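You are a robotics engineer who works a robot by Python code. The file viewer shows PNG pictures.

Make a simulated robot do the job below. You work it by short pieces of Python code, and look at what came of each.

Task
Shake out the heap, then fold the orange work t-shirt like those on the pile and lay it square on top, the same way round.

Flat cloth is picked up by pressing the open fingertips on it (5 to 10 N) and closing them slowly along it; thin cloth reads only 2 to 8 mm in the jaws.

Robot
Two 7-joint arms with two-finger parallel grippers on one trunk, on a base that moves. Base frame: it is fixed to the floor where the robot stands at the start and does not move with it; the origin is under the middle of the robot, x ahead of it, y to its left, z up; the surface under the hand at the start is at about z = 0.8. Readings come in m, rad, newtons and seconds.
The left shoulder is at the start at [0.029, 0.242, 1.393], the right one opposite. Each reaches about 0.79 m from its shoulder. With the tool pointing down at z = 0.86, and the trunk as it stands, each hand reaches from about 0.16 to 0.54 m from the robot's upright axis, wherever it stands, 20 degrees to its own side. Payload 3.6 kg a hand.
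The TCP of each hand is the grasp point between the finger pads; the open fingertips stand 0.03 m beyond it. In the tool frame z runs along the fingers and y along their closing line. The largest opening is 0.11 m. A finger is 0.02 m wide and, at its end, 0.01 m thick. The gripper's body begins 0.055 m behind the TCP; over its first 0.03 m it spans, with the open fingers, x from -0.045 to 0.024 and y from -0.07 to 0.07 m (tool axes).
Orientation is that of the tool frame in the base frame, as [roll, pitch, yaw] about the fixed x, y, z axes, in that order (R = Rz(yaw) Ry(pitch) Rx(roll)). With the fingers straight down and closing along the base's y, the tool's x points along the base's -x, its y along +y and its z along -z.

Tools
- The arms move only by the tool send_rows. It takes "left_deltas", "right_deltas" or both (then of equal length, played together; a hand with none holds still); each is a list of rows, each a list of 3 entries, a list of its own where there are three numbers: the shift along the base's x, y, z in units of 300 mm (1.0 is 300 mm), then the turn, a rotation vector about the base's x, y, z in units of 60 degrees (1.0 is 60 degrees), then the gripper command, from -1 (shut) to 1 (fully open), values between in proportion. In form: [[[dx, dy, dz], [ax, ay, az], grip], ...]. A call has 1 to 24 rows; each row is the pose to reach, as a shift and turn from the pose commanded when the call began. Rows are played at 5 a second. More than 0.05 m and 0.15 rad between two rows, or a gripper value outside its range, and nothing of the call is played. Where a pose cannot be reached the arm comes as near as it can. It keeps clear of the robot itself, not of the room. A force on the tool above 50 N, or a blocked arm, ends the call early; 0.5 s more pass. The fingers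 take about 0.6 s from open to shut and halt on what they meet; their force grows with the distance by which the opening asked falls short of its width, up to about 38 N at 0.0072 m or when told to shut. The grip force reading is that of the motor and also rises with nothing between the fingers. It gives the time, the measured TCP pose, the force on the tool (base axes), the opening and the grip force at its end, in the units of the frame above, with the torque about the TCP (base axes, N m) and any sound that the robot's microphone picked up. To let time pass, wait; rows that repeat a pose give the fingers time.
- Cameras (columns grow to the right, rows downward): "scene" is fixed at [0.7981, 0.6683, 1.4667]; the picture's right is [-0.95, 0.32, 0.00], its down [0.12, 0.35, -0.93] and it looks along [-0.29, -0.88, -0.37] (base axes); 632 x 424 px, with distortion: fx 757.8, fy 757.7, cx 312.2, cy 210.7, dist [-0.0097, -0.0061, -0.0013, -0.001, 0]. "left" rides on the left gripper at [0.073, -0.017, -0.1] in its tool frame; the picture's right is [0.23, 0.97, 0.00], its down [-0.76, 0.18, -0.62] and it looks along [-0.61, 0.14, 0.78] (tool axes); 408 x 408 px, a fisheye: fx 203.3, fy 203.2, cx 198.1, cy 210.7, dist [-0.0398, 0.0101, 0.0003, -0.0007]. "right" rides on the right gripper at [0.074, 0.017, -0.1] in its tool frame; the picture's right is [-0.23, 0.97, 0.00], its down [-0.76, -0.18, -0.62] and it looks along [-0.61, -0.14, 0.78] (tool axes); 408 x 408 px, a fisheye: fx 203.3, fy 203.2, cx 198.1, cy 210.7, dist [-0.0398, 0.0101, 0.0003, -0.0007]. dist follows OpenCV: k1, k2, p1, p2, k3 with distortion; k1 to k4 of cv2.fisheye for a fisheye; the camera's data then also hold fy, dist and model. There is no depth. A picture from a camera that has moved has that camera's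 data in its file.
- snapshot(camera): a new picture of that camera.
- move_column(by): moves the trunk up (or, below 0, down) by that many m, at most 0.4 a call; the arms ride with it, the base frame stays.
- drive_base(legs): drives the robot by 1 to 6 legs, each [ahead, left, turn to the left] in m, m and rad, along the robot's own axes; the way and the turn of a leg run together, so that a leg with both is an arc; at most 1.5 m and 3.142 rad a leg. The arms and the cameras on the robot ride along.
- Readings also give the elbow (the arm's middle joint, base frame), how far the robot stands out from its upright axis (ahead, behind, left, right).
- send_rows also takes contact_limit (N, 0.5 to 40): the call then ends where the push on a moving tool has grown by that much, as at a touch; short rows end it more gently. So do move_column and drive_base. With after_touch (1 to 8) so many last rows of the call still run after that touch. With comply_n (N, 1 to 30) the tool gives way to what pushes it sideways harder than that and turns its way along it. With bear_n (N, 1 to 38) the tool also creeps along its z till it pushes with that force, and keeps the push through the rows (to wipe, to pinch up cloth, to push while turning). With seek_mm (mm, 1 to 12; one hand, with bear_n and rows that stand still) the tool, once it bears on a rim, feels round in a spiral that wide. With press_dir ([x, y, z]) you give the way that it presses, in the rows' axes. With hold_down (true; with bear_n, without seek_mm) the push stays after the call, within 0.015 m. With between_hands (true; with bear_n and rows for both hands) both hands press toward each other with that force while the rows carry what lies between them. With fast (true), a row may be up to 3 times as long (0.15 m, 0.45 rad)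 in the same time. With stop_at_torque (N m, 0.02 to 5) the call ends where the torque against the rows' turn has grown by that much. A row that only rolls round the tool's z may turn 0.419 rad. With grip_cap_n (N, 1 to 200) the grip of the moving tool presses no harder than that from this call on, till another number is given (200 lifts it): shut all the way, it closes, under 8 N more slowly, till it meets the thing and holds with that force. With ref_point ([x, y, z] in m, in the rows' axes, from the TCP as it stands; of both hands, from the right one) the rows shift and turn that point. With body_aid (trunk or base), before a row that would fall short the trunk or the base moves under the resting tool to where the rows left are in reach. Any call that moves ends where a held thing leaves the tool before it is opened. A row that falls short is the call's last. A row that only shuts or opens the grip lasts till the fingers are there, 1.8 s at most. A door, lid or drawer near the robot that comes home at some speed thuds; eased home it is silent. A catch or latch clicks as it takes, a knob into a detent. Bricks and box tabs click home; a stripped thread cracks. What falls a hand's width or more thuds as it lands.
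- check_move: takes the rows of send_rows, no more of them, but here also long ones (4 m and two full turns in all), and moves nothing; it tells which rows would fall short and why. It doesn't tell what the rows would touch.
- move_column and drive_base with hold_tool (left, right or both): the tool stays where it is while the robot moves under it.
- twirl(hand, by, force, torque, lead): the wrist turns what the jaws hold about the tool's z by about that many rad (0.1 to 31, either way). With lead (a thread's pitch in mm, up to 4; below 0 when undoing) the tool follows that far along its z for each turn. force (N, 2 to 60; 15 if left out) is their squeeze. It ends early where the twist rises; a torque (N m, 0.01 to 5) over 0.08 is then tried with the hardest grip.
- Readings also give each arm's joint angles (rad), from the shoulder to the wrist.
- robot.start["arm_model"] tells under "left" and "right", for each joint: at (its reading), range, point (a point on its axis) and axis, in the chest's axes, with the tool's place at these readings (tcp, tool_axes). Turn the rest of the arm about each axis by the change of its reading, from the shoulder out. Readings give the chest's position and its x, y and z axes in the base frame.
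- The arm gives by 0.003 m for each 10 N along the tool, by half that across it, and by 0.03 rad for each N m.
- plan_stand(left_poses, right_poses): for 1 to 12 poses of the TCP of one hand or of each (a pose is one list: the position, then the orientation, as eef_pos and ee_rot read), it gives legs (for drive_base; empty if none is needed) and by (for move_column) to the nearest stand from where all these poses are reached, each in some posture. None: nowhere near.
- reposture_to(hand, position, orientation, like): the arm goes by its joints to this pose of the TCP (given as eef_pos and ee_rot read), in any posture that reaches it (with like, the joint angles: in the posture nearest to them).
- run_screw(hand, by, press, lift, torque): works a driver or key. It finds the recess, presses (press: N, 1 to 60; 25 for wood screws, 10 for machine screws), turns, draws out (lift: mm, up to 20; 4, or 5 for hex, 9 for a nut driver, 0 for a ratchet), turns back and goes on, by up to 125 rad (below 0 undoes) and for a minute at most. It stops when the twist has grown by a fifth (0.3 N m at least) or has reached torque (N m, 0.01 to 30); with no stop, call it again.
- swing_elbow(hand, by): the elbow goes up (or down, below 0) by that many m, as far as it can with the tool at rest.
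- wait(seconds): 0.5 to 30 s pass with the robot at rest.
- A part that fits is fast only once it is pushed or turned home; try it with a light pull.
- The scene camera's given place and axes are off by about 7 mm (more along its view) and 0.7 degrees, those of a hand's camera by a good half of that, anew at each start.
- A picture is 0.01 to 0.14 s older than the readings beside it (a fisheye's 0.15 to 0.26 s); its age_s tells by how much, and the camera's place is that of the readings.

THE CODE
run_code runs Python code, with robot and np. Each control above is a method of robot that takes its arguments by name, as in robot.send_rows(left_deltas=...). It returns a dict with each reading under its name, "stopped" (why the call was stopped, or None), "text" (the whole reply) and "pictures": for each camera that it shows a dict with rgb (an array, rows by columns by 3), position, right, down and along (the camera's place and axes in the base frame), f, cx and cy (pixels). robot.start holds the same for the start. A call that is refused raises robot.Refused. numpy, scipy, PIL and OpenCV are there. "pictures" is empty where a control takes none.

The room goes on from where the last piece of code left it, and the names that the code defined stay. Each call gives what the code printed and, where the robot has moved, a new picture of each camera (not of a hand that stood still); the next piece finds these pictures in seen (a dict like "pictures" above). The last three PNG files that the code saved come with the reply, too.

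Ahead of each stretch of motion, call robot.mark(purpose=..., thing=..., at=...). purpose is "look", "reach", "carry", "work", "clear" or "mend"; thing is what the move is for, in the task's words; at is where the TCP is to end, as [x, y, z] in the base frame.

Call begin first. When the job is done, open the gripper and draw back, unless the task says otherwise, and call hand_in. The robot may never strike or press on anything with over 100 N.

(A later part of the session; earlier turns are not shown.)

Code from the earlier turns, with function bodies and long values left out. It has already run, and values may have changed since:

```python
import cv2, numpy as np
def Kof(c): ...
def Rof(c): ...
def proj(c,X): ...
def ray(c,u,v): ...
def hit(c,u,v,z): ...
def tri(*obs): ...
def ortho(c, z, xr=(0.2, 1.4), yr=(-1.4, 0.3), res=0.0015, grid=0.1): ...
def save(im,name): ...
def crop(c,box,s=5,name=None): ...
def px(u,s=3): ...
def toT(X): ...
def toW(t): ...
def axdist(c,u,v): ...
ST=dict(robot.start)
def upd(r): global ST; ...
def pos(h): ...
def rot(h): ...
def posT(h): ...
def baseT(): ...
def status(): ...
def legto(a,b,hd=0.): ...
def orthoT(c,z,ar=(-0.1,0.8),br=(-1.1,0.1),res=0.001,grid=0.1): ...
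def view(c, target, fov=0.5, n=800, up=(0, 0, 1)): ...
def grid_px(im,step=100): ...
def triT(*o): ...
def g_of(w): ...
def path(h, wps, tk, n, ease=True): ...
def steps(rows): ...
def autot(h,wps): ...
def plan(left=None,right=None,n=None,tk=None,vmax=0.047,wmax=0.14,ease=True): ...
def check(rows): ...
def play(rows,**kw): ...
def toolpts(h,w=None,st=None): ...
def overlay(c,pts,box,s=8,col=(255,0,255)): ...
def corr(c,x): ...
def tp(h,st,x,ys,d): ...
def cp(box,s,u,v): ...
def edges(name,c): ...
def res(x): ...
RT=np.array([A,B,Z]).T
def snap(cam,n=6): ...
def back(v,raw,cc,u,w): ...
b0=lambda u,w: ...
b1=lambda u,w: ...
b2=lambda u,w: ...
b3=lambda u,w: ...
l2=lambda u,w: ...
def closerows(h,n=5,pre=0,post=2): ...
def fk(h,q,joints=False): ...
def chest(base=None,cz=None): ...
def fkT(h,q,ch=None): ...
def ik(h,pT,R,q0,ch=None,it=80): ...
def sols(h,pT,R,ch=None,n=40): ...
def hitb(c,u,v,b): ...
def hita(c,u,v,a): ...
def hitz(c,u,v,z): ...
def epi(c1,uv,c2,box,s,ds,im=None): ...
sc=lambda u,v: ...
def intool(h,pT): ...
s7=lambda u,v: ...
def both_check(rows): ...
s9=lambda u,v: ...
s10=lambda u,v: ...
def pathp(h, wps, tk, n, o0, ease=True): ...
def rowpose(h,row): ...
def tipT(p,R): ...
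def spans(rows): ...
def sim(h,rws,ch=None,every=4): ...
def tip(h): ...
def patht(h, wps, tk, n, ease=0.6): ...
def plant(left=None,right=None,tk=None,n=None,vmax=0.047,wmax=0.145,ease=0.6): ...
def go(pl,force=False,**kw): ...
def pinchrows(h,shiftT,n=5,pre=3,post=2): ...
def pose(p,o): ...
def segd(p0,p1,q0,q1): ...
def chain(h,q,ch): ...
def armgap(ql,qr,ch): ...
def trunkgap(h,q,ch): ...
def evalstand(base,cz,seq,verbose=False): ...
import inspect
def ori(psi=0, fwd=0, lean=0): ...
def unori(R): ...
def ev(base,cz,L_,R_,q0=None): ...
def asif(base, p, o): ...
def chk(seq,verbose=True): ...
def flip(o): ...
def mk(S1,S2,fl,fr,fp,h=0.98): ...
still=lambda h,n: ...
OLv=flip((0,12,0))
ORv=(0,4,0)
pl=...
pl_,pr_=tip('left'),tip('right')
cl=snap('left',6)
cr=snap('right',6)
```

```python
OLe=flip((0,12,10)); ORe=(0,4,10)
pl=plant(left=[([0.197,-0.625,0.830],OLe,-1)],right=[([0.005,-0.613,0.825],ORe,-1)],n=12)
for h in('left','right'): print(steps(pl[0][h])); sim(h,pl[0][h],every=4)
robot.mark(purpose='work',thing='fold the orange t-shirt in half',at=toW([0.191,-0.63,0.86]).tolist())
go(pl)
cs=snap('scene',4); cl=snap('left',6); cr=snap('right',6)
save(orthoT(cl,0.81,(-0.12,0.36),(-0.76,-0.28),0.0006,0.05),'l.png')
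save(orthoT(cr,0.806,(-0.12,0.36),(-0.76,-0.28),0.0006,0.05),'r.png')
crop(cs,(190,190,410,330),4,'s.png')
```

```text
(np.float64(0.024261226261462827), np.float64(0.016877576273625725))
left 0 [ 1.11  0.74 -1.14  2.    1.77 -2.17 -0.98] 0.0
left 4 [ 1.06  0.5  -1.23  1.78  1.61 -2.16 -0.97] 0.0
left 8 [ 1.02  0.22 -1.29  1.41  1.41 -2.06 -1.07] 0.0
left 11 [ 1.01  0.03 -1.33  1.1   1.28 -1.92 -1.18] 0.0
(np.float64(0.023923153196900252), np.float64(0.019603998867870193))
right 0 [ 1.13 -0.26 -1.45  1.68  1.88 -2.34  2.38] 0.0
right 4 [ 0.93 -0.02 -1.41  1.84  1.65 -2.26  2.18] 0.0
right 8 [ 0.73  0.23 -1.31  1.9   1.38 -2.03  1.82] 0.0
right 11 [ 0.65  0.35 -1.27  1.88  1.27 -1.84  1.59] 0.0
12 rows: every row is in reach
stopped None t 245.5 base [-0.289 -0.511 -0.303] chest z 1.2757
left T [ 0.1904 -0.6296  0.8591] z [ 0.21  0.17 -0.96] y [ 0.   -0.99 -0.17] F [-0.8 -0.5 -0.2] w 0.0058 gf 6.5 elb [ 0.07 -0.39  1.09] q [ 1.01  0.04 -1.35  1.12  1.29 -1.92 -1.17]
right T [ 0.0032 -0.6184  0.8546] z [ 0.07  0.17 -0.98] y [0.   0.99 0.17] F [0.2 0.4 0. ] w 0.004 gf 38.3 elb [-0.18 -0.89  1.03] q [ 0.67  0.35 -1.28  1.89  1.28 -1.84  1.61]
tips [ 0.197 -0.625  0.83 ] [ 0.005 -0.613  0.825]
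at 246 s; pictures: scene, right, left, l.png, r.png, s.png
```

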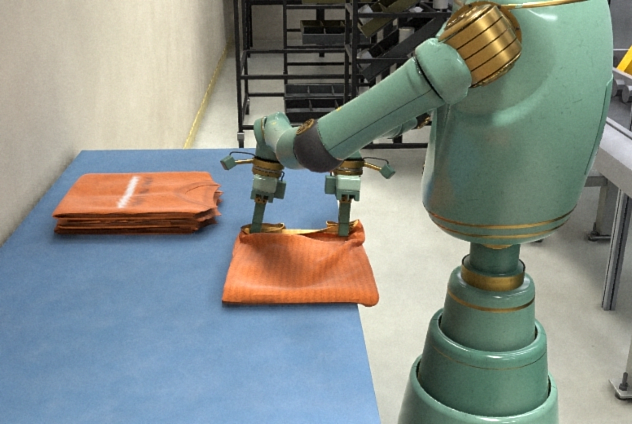

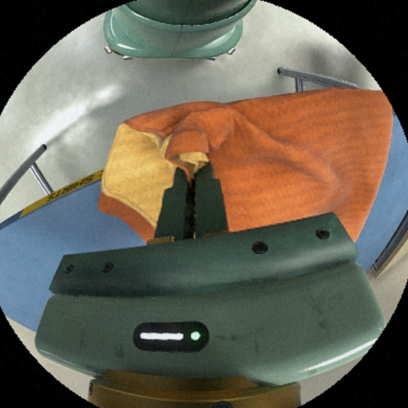

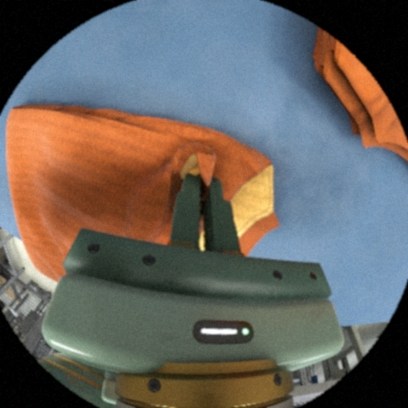

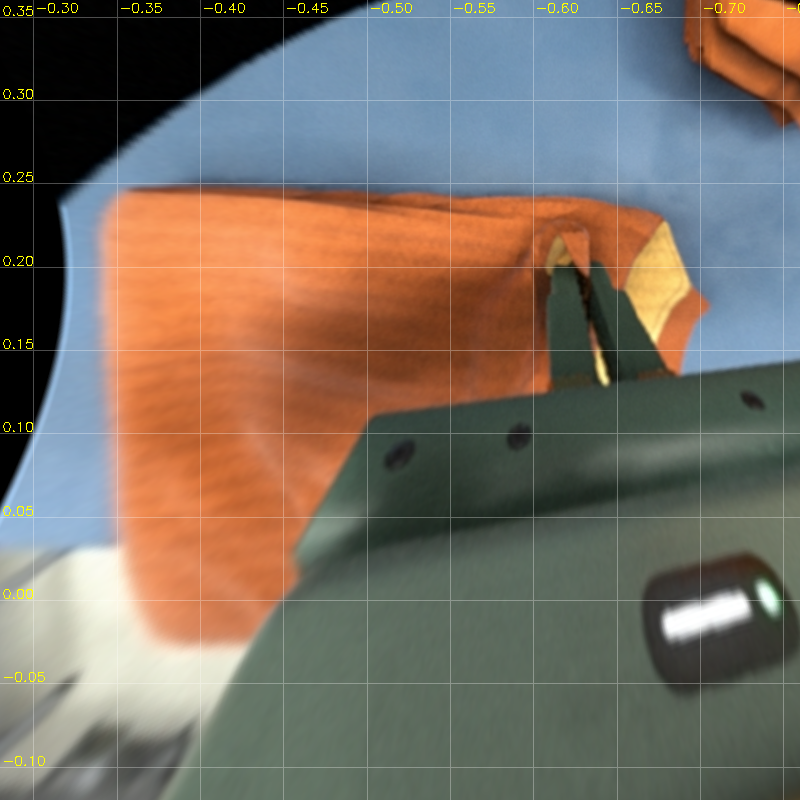

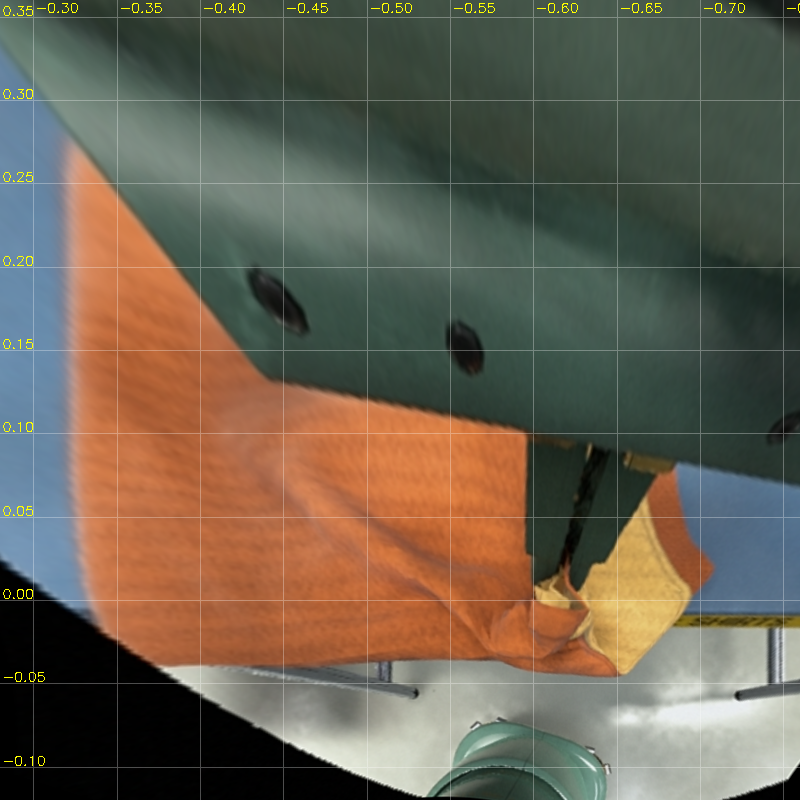

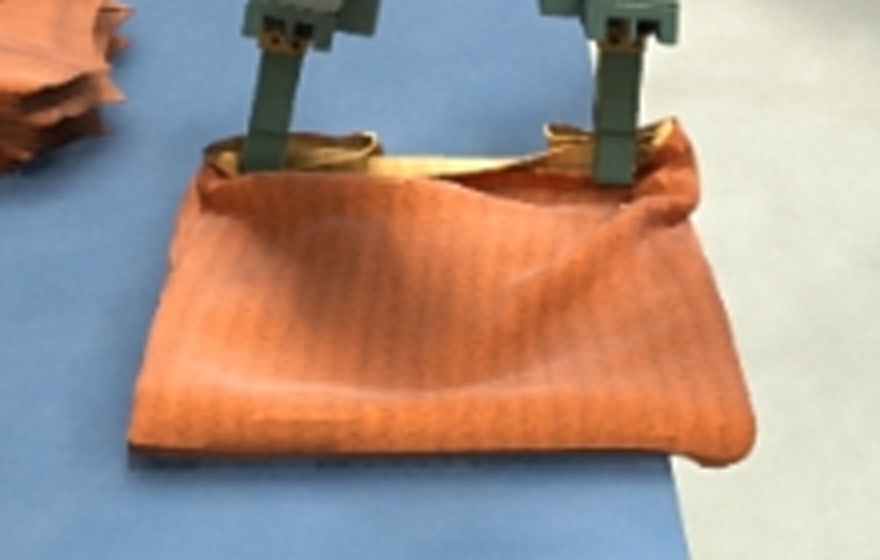

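```python
g6=g_of(0.062); OLe=flip((0,12,7)); ORe=(0,4,7)
pl=plant(left=[([0.197,-0.637,0.826],flip((0,12,9)),-1),([0.197,-0.665,0.821],OLe,g6),(None,None,g6)],right=[([0.005,-0.629,0.821],(0,4,9),-1),([0.005,-0.657,0.816],ORe,g6),(None,None,g6)],tk=[0.3,0.9,1],n=10,ease=0)
robot.mark(purpose='work',thing='fold the orange t-shirt in half',at=toW([0.191,-0.668,0.85]).tolist())
go(pl)
cs=snap('scene',4); cl=snap('left',6); cr=snap('right',6)
save(orthoT(cl,0.808,(0.11,0.29),(-0.75,-0.57),0.000225,0.02),'l.png')
save(orthoT(cr,0.803,(-0.08,0.10),(-0.75,-0.57),0.000225,0.02),'r.png')
crop(cs,(190,190,410,330),4,'s.png')
```

```text
10 rows: every row is in reach
stopped None t 248.0 base [-0.289 -0.511 -0.303] chest z 1.2758
left T [ 0.1912 -0.6695  0.85  ] z [ 0.2   0.12 -0.97] y [-0.   -0.99 -0.12] F [-0.4 -0.   0.3] w 0.0619 gf 0.1 elb [ 0.05 -0.43  1.1 ] q [ 1.03 -0.1  -1.34  0.91  1.23 -1.77 -1.28]
right T [ 0.0023 -0.6614  0.8455] z [ 0.06  0.13 -0.99] y [-0.01  0.99  0.13] F [ 0.2  0.1 -0.1] w 0.0619 gf 0.0 elb [-0.19 -0.91  1.03] q [ 0.67  0.45 -1.27  1.9   1.28 -1.82  1.53]
tips [ 0.197 -0.666  0.821] [ 0.004 -0.658  0.816]
at 248 s; pictures: scene, right, left, l.png, r.png, s.png
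```

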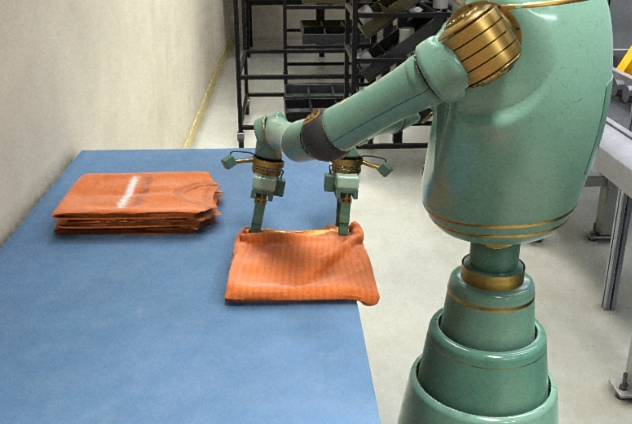

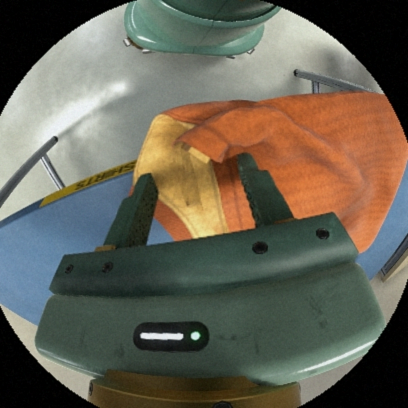

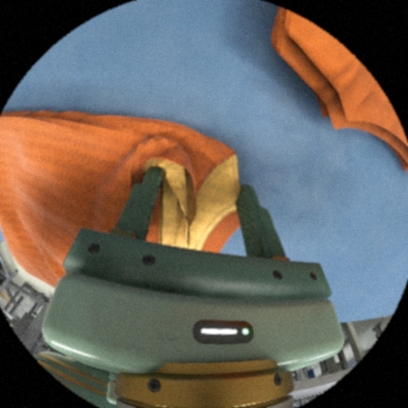

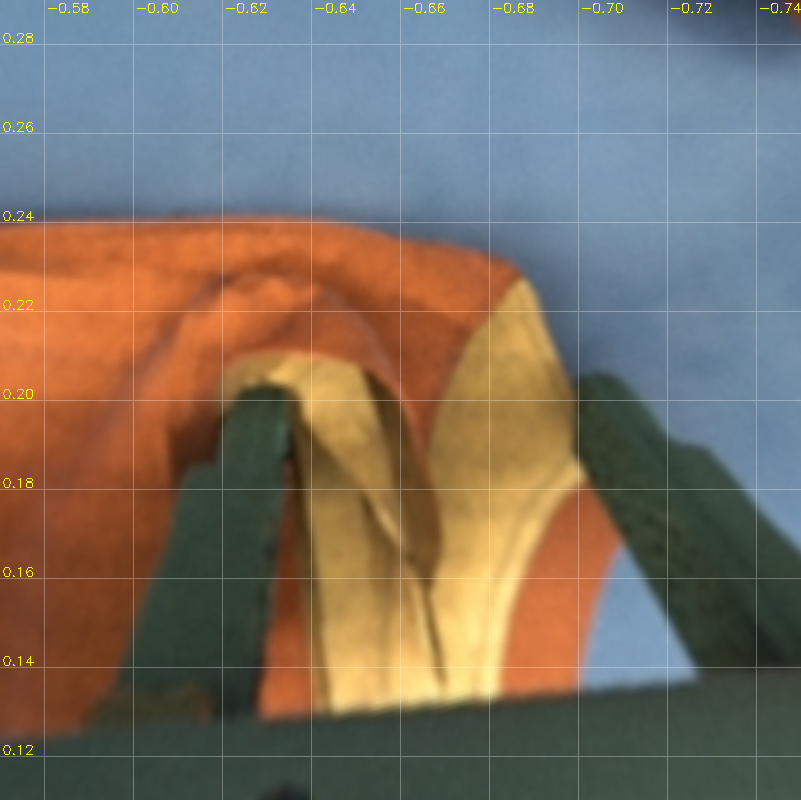

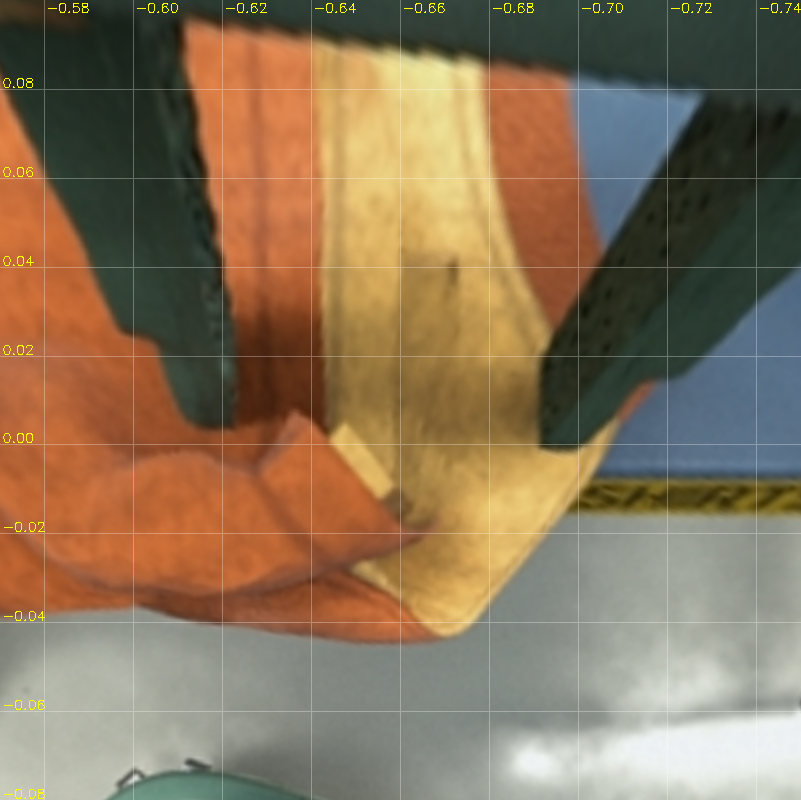

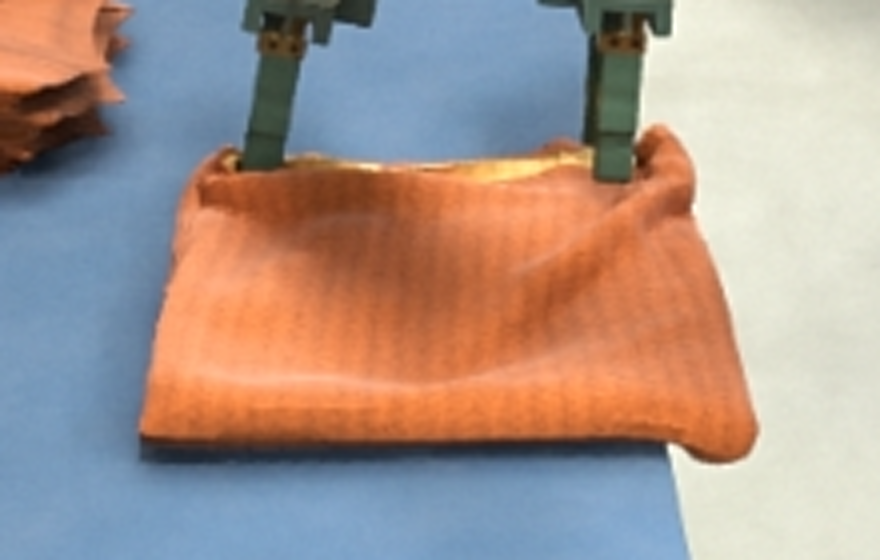

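```python
cs=snap('scene',10); cl=snap('left',10); cr=snap('right',10)
save(view(cl,[0.2,-0.65,0.81],0.95,900,up=(1,0,0))['rgb'],'l.png')
save(view(cr,[0.0,-0.65,0.805],0.95,900,up=(1,0,0))['rgb'],'r.png')
crop(cs,(225,210,385,262),7,'s.png')
```

```text
at 248 s; pictures: l.png, r.png, s.png
```

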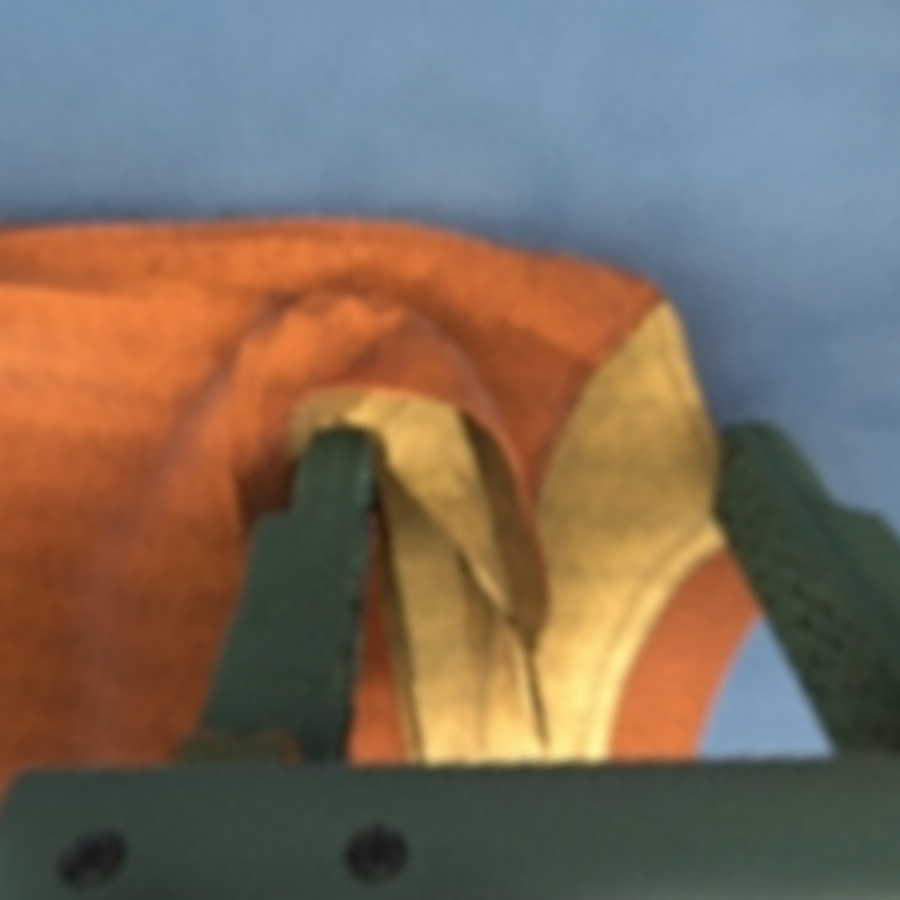

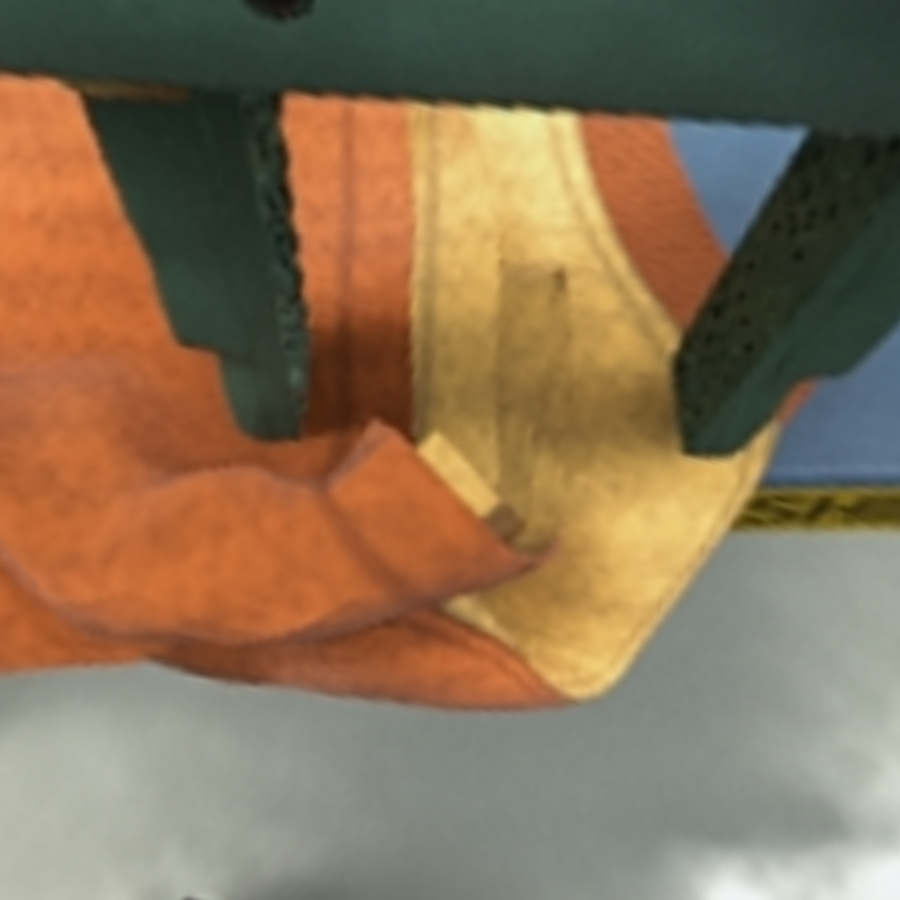

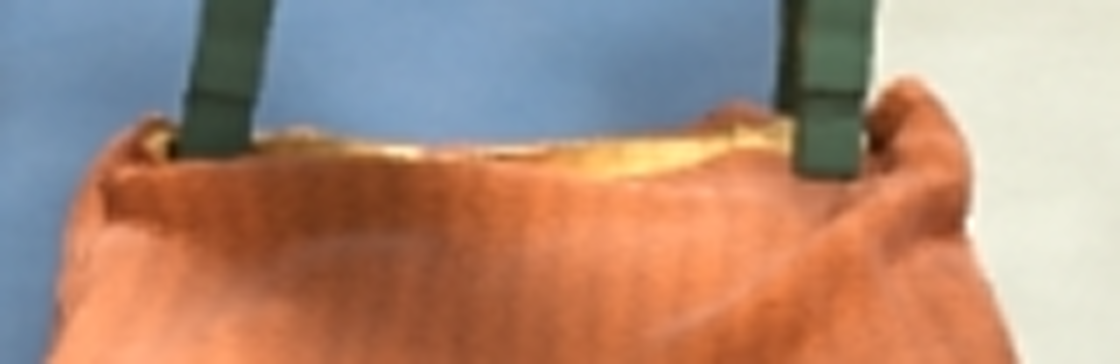

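```python
def CofU(U,w,lam): l=np.radians(lam); return np.array(U,float)+w/2*np.array([0,-np.cos(l),-np.sin(l)])
OLe=flip((0,12,8)); ORe=(0,5,35)
pl=plant(left=[(CofU([0.200,-0.640,0.825],0.061,7.5),flip((0,12,7.5)),g_of(0.062)),(CofU([0.202,-0.644,0.821],0.062,8),OLe,g_of(0.062))],
         right=[(CofU([-0.022,-0.633,0.824],0.08,10),(0,5,10),g_of(0.08)),(CofU([-0.022,-0.638,0.813],0.08,35),ORe,g_of(0.08))],tk=[0.42,1],n=10)
rw=pl[0]['right']
for x in rw:
    p,R=rowpose('right',x); M=RT.T@R.as_matrix(); w=(x[2]+1)/2*0.11
    print((p+M[:,2]*0.03-M[:,1]*(w/2+0.01)).round(3),(p+M[:,2]*0.03+M[:,1]*w/2).round(3),round(w,3))
sim('left',pl[0]['left'],every=9); sim('right',rw,every=9)
both_check(pl[0])
```

```text
[-0.003 -0.704  0.811] [-0.003 -0.629  0.82 ] 0.065
[-0.01  -0.71   0.811] [-0.01  -0.632  0.821] 0.069
[-0.018 -0.716  0.81 ] [-0.018 -0.633  0.822] 0.074
[-0.022 -0.721  0.809] [-0.022 -0.634  0.824] 0.078
[-0.022 -0.721  0.806] [-0.022 -0.633  0.824] 0.08
[-0.022 -0.721  0.8  ] [-0.022 -0.634  0.823] 0.08
[-0.022 -0.719  0.791] [-0.022 -0.634  0.821] 0.08
[-0.022 -0.717  0.781] [-0.022 -0.636  0.819] 0.08
[-0.022 -0.715  0.77 ] [-0.022 -0.637  0.816] 0.08
[-0.022 -0.712  0.761] [-0.022 -0.638  0.813] 0.08
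left 0 [ 1.03 -0.1  -1.34  0.89  1.22 -1.76 -1.29] 0.0
left 9 [ 1.05 -0.17 -1.35  0.76  1.2  -1.71 -1.35] 0.0
right 0 [ 0.65  0.47 -1.27  1.93  1.26 -1.81  1.55] 0.0
right 9 [ 0.46  0.69 -1.09  1.82  1.46 -1.15  0.83] 0.0
10 rows: every row is in reach
at 248 s; pictures: scene
```

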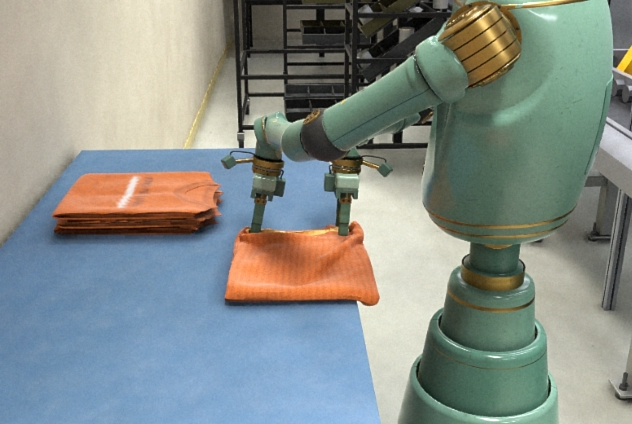

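```python
robot.mark(purpose='reach',thing='collar end of the folded t-shirt',at=toW([-0.025,-0.688,0.815]).tolist())
go(pl,contact_limit=6)
cs=snap('scene',8); cl=snap('left',8); cr=snap('right',8)
save(view(cl,[0.2,-0.66,0.81],0.95,900,up=(1,0,0))['rgb'],'l.png')
save(view(cr,[-0.02,-0.665,0.80],0.95,900,up=(1,0,0))['rgb'],'r.png')
crop(cs,(225,200,385,262),7,'s.png')
```

```text
10 rows: every row is in reach
stopped None t 251.2 base [-0.289 -0.511 -0.303] chest z 1.2758
left T [ 0.1957 -0.6789  0.8456] z [ 0.21  0.13 -0.97] y [-0.   -0.99 -0.14] F [-0.3 -0.7  0. ] w 0.0619 gf 0.0 elb [ 0.05 -0.45  1.11] q [ 1.05 -0.17 -1.35  0.77  1.2  -1.71 -1.34]
right T [-0.0241 -0.6879  0.8148] z [ 0.09  0.57 -0.82] y [0.   0.82 0.57] F [0.5 0.7 0.1] w 0.0788 gf 0.1 elb [-0.27 -0.96  1.04] q [ 0.46  0.69 -1.09  1.83  1.45 -1.15  0.84]
tips [ 0.202 -0.675  0.817] [-0.021 -0.671  0.79 ]
at 251 s; pictures: scene, right, left, l.png, r.png, s.png
```

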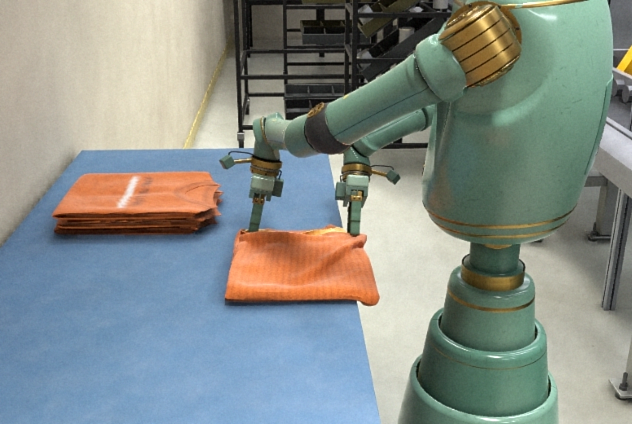

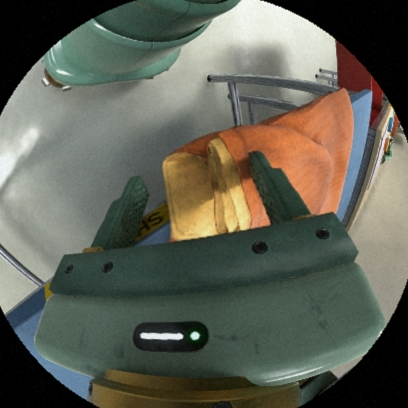

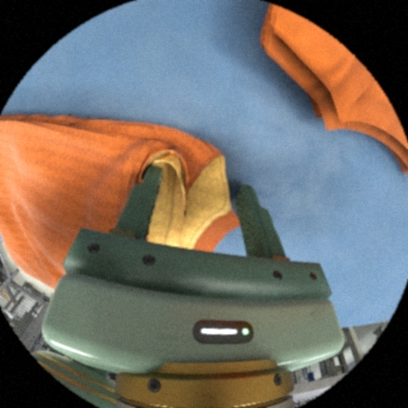

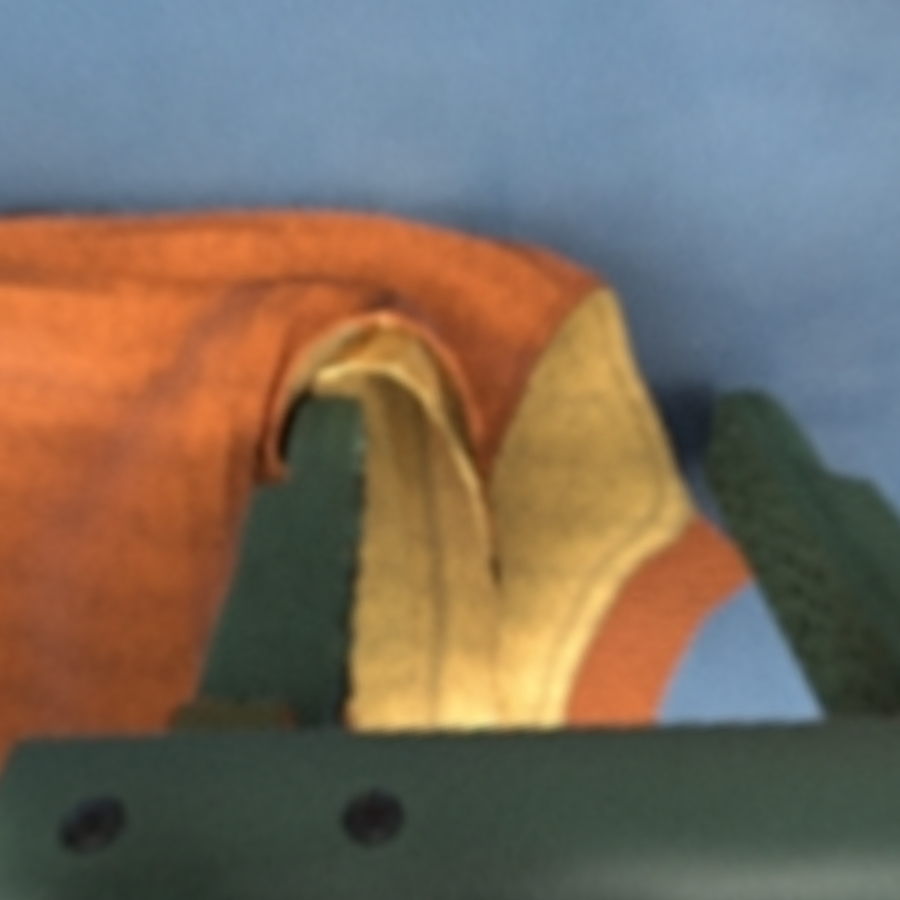

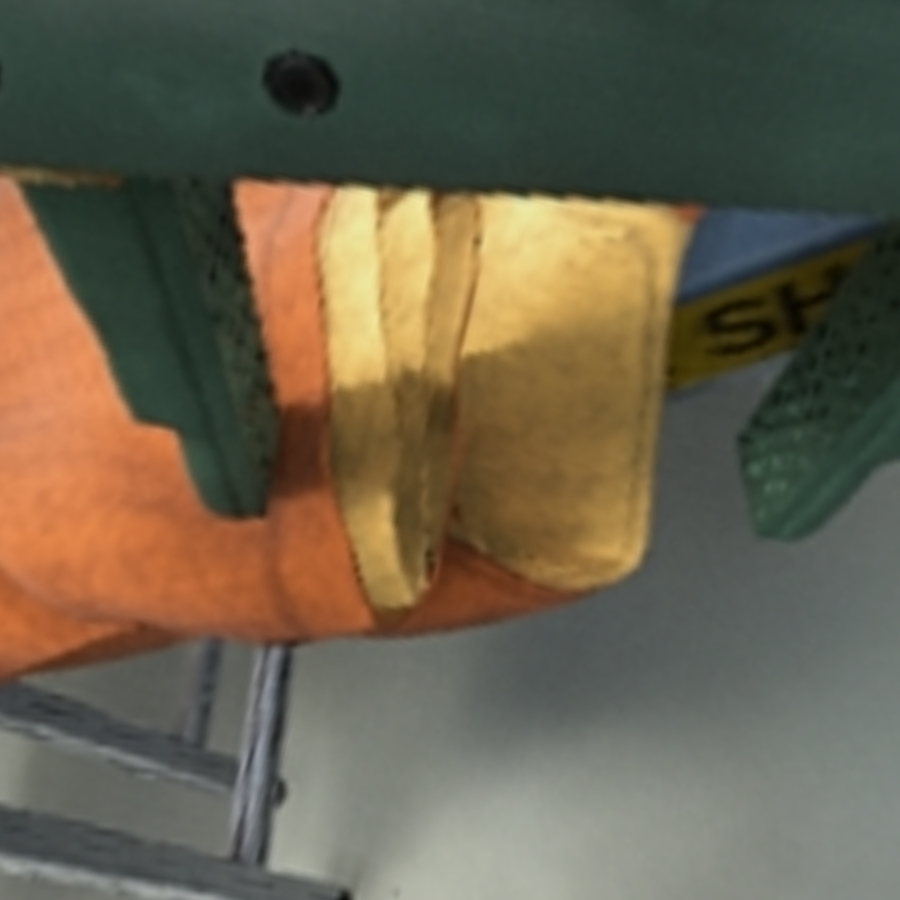

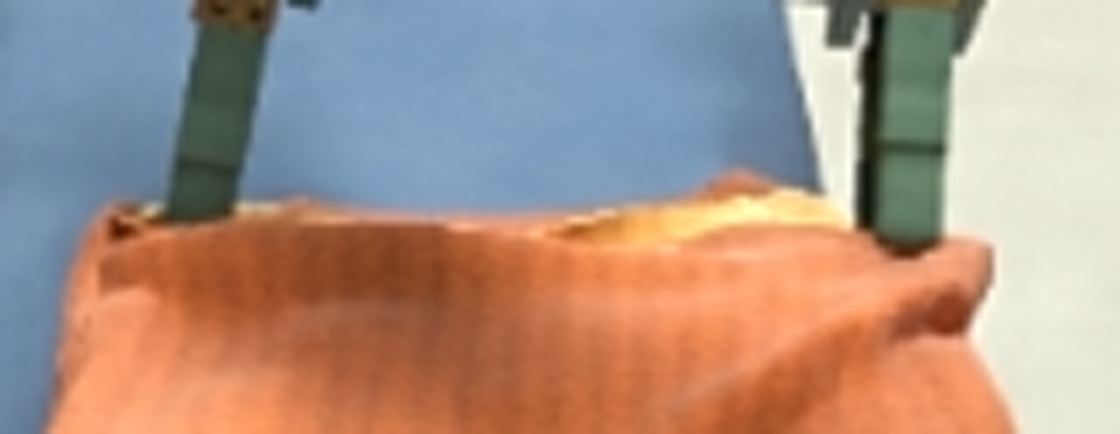

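```python
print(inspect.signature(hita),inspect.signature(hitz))
vr=view(cr,[-0.02,-0.665,0.80],0.95,900,up=(1,0,0)); vl=view(cl,[0.2,-0.66,0.81],0.95,900,up=(1,0,0))
print('cam',toT(cr['position']).round(3))
for nm,(u,v),As in[('shoulder corner',(625,578),(-0.036,-0.04,-0.044)),('hem corner',(390,618),(-0.036,-0.04,-0.044)),('shoulder edge',(662,400),(-0.004,-0.01,-0.016)),('top hem',(330,440),(-0.015,-0.022)),('flap hem',(455,450),(-0.015,-0.022)),('upper tip',(262,515),(-0.032,)),('lower tip',(762,535),(-0.032,)),('table edge',(780,255),(-0.003,-0.006))]:
    print(nm,[hita(vr,u,v,a).round(3).tolist() for a in As])
print('cam',toT(cl['position']).round(3))
for nm,(u,v),Zs in[('shoulder edge',(660,420),(0.806,0.81)),('flap hem',(490,500),(0.815,0.822)),('inner tip',(362,400),(0.823,)),('outer tip',(712,395),(0.815,))]:
    print(nm,[hitz(vl,u,v,z).round(3).tolist() for z in Zs])
```

```text
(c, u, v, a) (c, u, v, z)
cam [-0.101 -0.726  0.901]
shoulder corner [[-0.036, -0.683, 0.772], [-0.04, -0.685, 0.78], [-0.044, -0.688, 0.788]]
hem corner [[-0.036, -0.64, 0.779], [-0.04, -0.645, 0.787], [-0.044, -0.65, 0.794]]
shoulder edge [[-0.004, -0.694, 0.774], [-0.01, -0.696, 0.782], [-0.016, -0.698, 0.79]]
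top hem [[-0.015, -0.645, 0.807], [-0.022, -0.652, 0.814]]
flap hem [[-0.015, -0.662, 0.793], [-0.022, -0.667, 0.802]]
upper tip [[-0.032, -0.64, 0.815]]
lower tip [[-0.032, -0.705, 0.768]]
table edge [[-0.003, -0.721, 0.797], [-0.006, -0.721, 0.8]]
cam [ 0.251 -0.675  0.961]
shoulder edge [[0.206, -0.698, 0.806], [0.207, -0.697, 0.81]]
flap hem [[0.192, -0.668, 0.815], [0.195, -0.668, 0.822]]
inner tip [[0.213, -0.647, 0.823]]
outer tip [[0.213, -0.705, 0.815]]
at 251 s; pictures: none, as the robot has not moved
```

```python
ORc=(0,17,47)
pl=plant(right=[(CofU([-0.022,-0.637,0.806],0.056,47),ORc,g_of(0.056)),(CofU([-0.021,-0.636,0.806],0.016,47),ORc,g_of(0.016)),(CofU([-0.021,-0.636,0.806],0.010,47),ORc,-1),(None,None,-1)],tk=[0.4,0.8,0.9,1],n=10,ease=0)
for x in pl[0]['right']:
    p,R=rowpose('right',x); M=RT.T@R.as_matrix(); w=(x[2]+1)/2*0.11
    print((p+M[:,2]*0.03-M[:,1]*(w/2)).round(3),(p+M[:,2]*0.03+M[:,1]*w/2).round(3),round(w,3),'body',(p-M[:,2]*0.055-M[:,1]*0.07-M[:,0]*0.045).round(3))
print(steps(pl[0]['right']))
robot.mark(purpose='reach',thing='collar end of the folded t-shirt',at=toW([-0.03,-0.66,0.82]).tolist())
go(pl,contact_limit=10)
cs=snap('scene',6); cr=snap('right',8)
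save(view(cr,[-0.02,-0.65,0.805],0.95,900,up=(1,0,0))['rgb'],'r.png')
crop(cs,(225,200,385,262),7,'s.png')
```

```text
[-0.022 -0.696  0.764] [-0.022 -0.639  0.811] 0.074 body [ 0.009 -0.779  0.814]
[-0.022 -0.688  0.763] [-0.022 -0.639  0.809] 0.068 body [ 0.002 -0.778  0.806]
[-0.022 -0.681  0.763] [-0.022 -0.638  0.808] 0.062 body [-0.002 -0.776  0.801]
[-0.022 -0.675  0.765] [-0.022 -0.637  0.806] 0.056 body [-0.004 -0.773  0.799]
[-0.022 -0.668  0.77 ] [-0.022 -0.637  0.804] 0.046 body [-0.004 -0.769  0.801]
[-0.022 -0.66   0.778] [-0.022 -0.636  0.805] 0.036 body [-0.003 -0.765  0.805]
[-0.021 -0.653  0.787] [-0.021 -0.636  0.806] 0.026 body [-0.003 -0.761  0.81 ]
[-0.021 -0.647  0.794] [-0.021 -0.636  0.806] 0.016 body [-0.003 -0.758  0.813]
[-0.021 -0.639  0.802] [-0.021 -0.639  0.802] 0.0 body [-0.003 -0.756  0.816]
[-0.021 -0.639  0.802] [-0.021 -0.639  0.802] 0.0 body [-0.003 -0.756  0.816]
(np.float64(0.006140339101073976), np.float64(0.10781560678960321))
10 rows: every row is in reach
stopped None t 253.6 base [-0.29  -0.511 -0.303] chest z 1.2758
left T [ 0.1956 -0.6789  0.8456] z [ 0.21  0.13 -0.97] y [-0.   -0.99 -0.14] F [-0.8 -0.6  0.1] w 0.0619 gf 0.0 elb [ 0.05 -0.45  1.11] q [ 1.05 -0.17 -1.35  0.77  1.2  -1.71 -1.34]
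right T [-0.0303 -0.66    0.8222] z [ 0.3   0.7  -0.65] y [0.   0.68 0.73] F [-0.2  0.1 -0.2] w 0.005 gf 38.0 elb [-0.32 -0.95  1.03] q [ 0.26  0.7  -1.    1.87  1.37 -0.8   0.64]
tips [ 0.202 -0.675  0.817] [-0.021 -0.639  0.803]
at 254 s; pictures: scene, right, r.png, s.png
```

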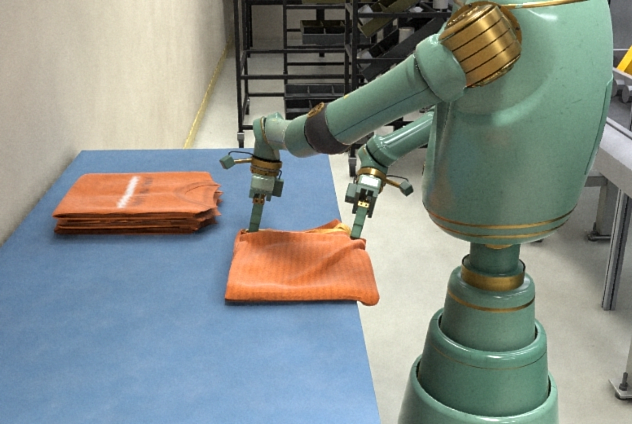

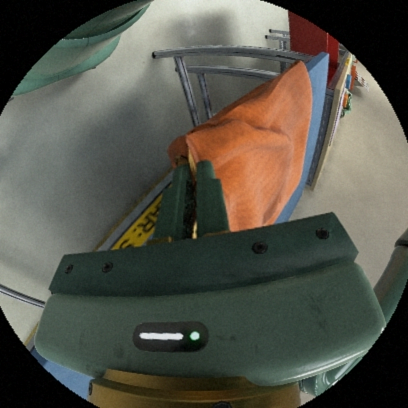

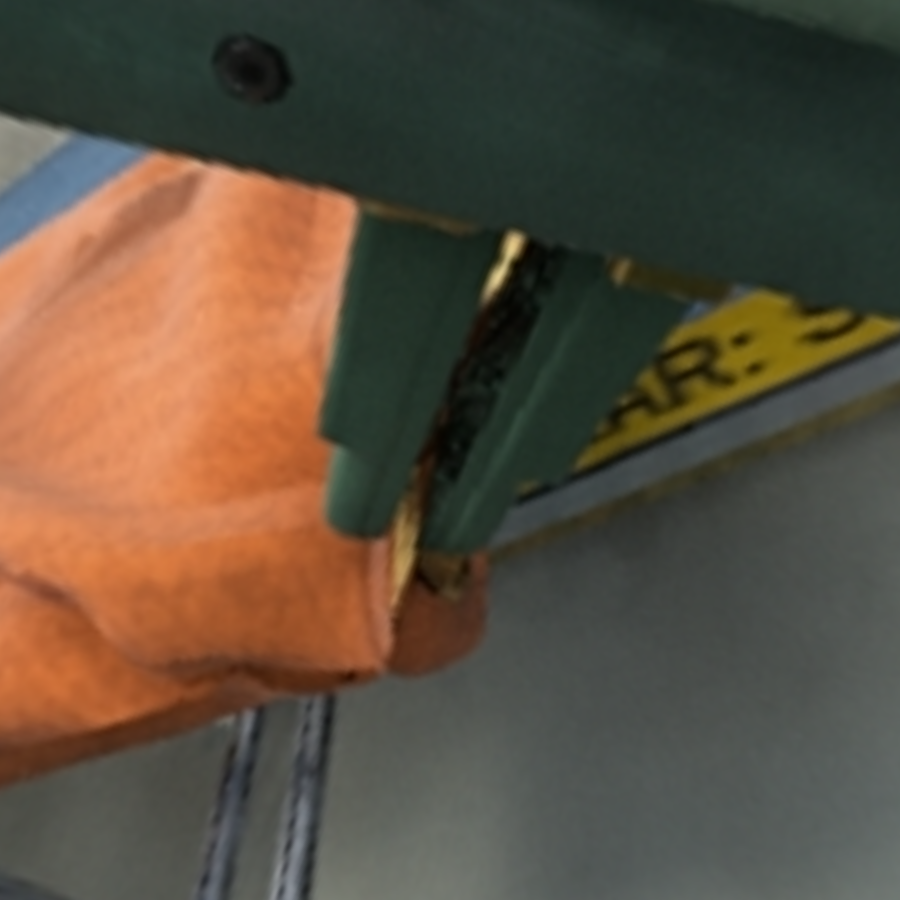

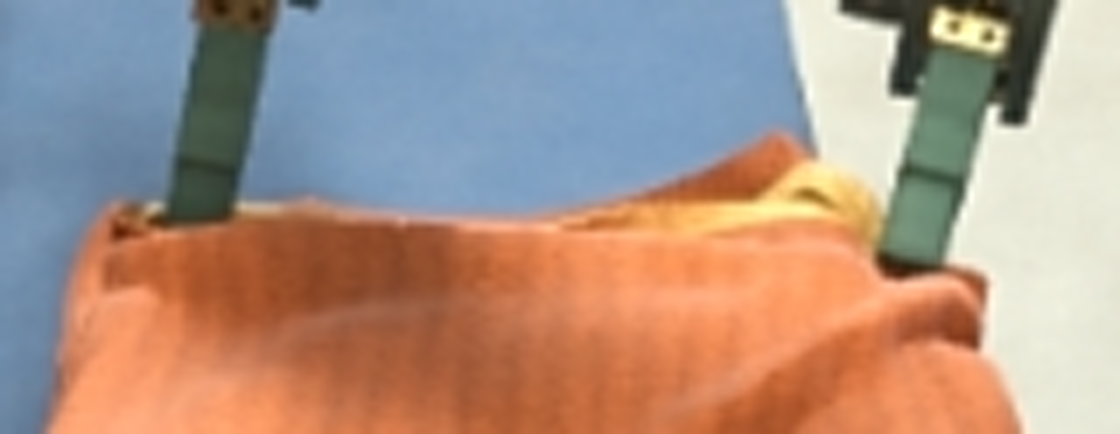

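```python
cs=snap('scene',16); cr=snap('right',16); cl=snap('left',10)
crop(cr,(155,125,225,245),9,'r.png')
crop(cs,(305,208,380,258),14,'s.png')
save(cv2.resize(cl['rgb'],None,fx=2.4,fy=2.4,interpolation=cv2.INTER_CUBIC),'l.png')
```

```text
at 254 s; pictures: r.png, s.png, l.png
```

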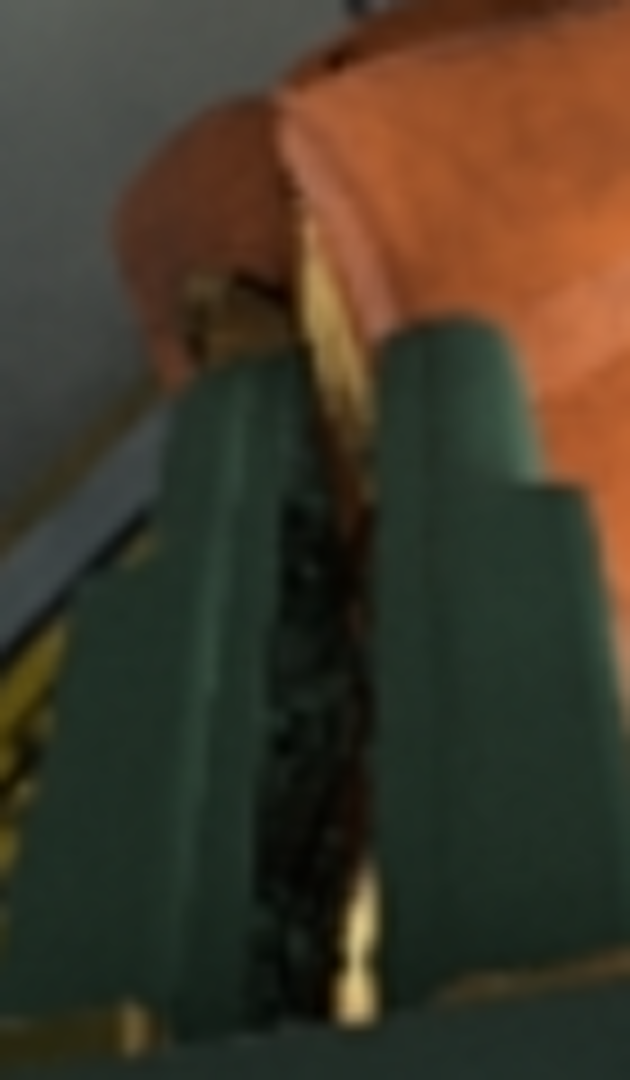

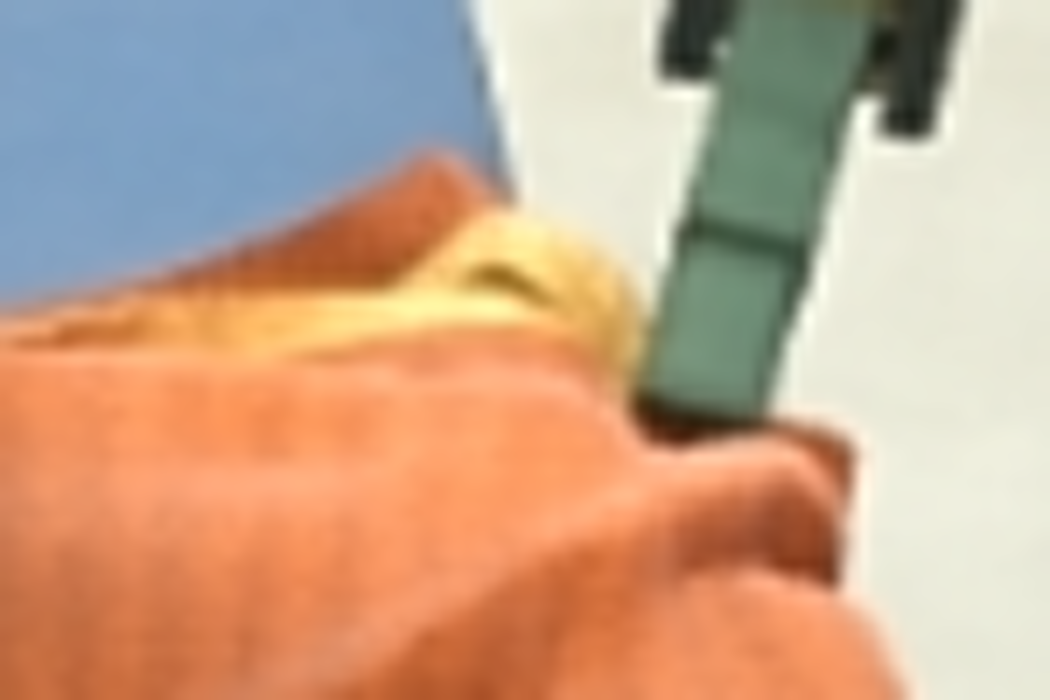

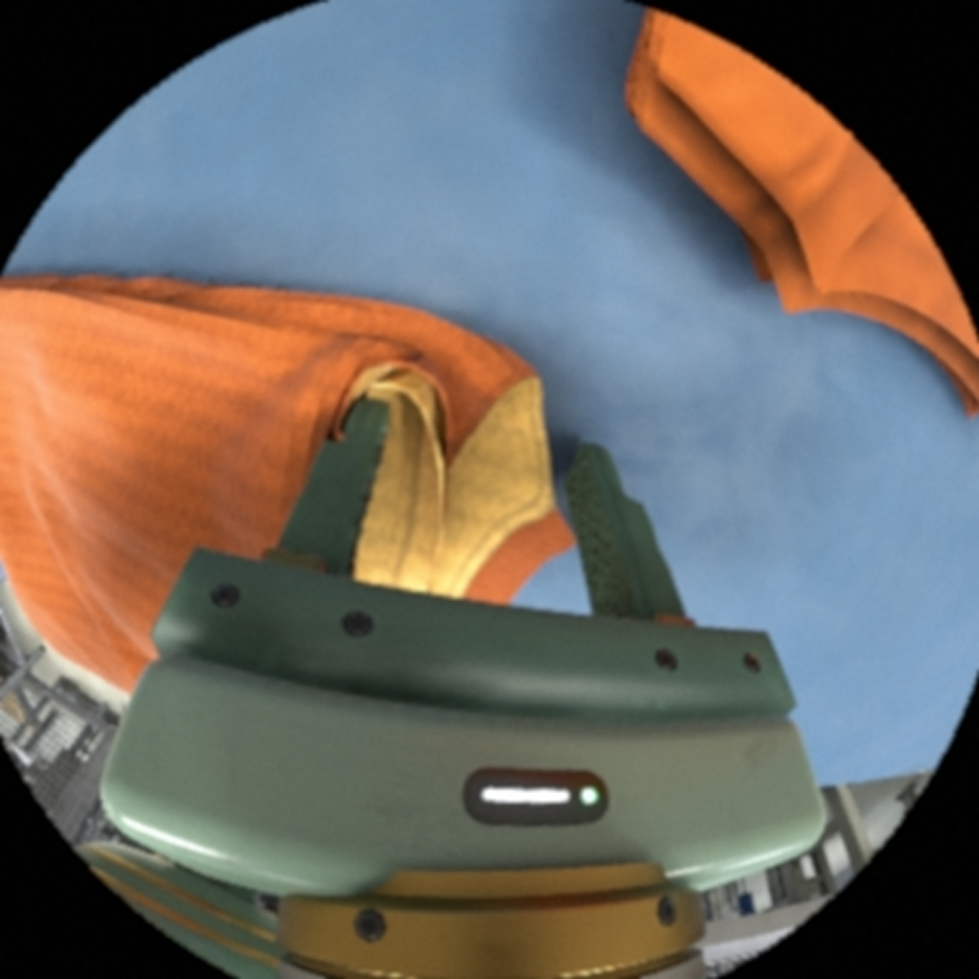

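```python
ORc=(0,22,60)
pl=plant(right=[(CofU([-0.022,-0.639,0.812],0.05,50),(0,20,50),g_of(0.05)),(CofU([-0.022,-0.636,0.816],0.078,60),ORc,g_of(0.078)),(None,None,g_of(0.078))],tk=[0.45,0.86,1],n=7,ease=0)
for x in pl[0]['right']:
    p,R=rowpose('right',x); M=RT.T@R.as_matrix(); w=(x[2]+1)/2*0.11
    print((p+M[:,2]*0.03-M[:,1]*(w/2)).round(3),(p+M[:,2]*0.03+M[:,1]*w/2).round(3),round(w,3),'body',(p-M[:,2]*0.055-M[:,1]*0.07-M[:,0]*0.045).round(3))
print(steps(pl[0]['right'])); sim('right',pl[0]['right'],every=6)
robot.mark(purpose='mend',thing='near shoulder corner of the t-shirt',at=toW([-0.033,-0.68,0.796]).tolist())
go(pl,contact_limit=10)
cs=snap('scene',6); cr=snap('right',10)
vr=view(cr,[-0.02,-0.66,0.79],0.95,900,up=(0,0,1)); save(vr['rgb'],'r.png')
crop(cs,(305,208,380,258),14,'s.png')
```

```text
[-0.022 -0.652  0.794] [-0.022 -0.641  0.806] 0.016 body [-0.005 -0.764  0.812]
[-0.022 -0.663  0.785] [-0.022 -0.642  0.808] 0.032 body [-0.007 -0.77   0.807]
[-0.022 -0.67   0.775] [-0.022 -0.64   0.812] 0.048 body [-0.009 -0.773  0.801]
[-0.022 -0.673  0.766] [-0.022 -0.638  0.812] 0.058 body [-0.01  -0.774  0.791]
[-0.022 -0.674  0.756] [-0.022 -0.637  0.813] 0.068 body [-0.011 -0.774  0.777]
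[-0.022 -0.675  0.749] [-0.022 -0.636  0.816] 0.078 body [-0.012 -0.773  0.769]
[-0.022 -0.675  0.748] [-0.022 -0.636  0.816] 0.078 body [-0.012 -0.773  0.769]
(np.float64(0.00806802186579813), np.float64(0.08359400229676732))
right 0 [ 0.25  0.72 -0.99  1.86  1.4  -0.77  0.58] 0.0
right 6 [ 0.15  0.68 -0.9   1.64  1.98 -0.7  -0.04] 0.0
7 rows: every row is in reach
stopped None t 255.6 base [-0.289 -0.511 -0.303] chest z 1.2758
left T [ 0.1955 -0.6788  0.8456] z [ 0.21  0.13 -0.97] y [-0.   -0.99 -0.14] F [-0.7 -0.6  0.3] w 0.0619 gf 0.1 elb [ 0.05 -0.45  1.11] q [ 1.04 -0.17 -1.35  0.77  1.2  -1.71 -1.34]
right T [-0.0335 -0.6795  0.7963] z [ 0.38  0.8  -0.47] y [0.   0.5  0.86] F [0.7 0.5 0.1] w 0.0778 gf 0.1 elb [-0.34 -0.94  1.02] q [ 0.14  0.68 -0.88  1.65  1.96 -0.7  -0.03]
tips [ 0.202 -0.675  0.817] [-0.022 -0.655  0.782]
at 256 s; pictures: scene, right, r.png, s.png
```

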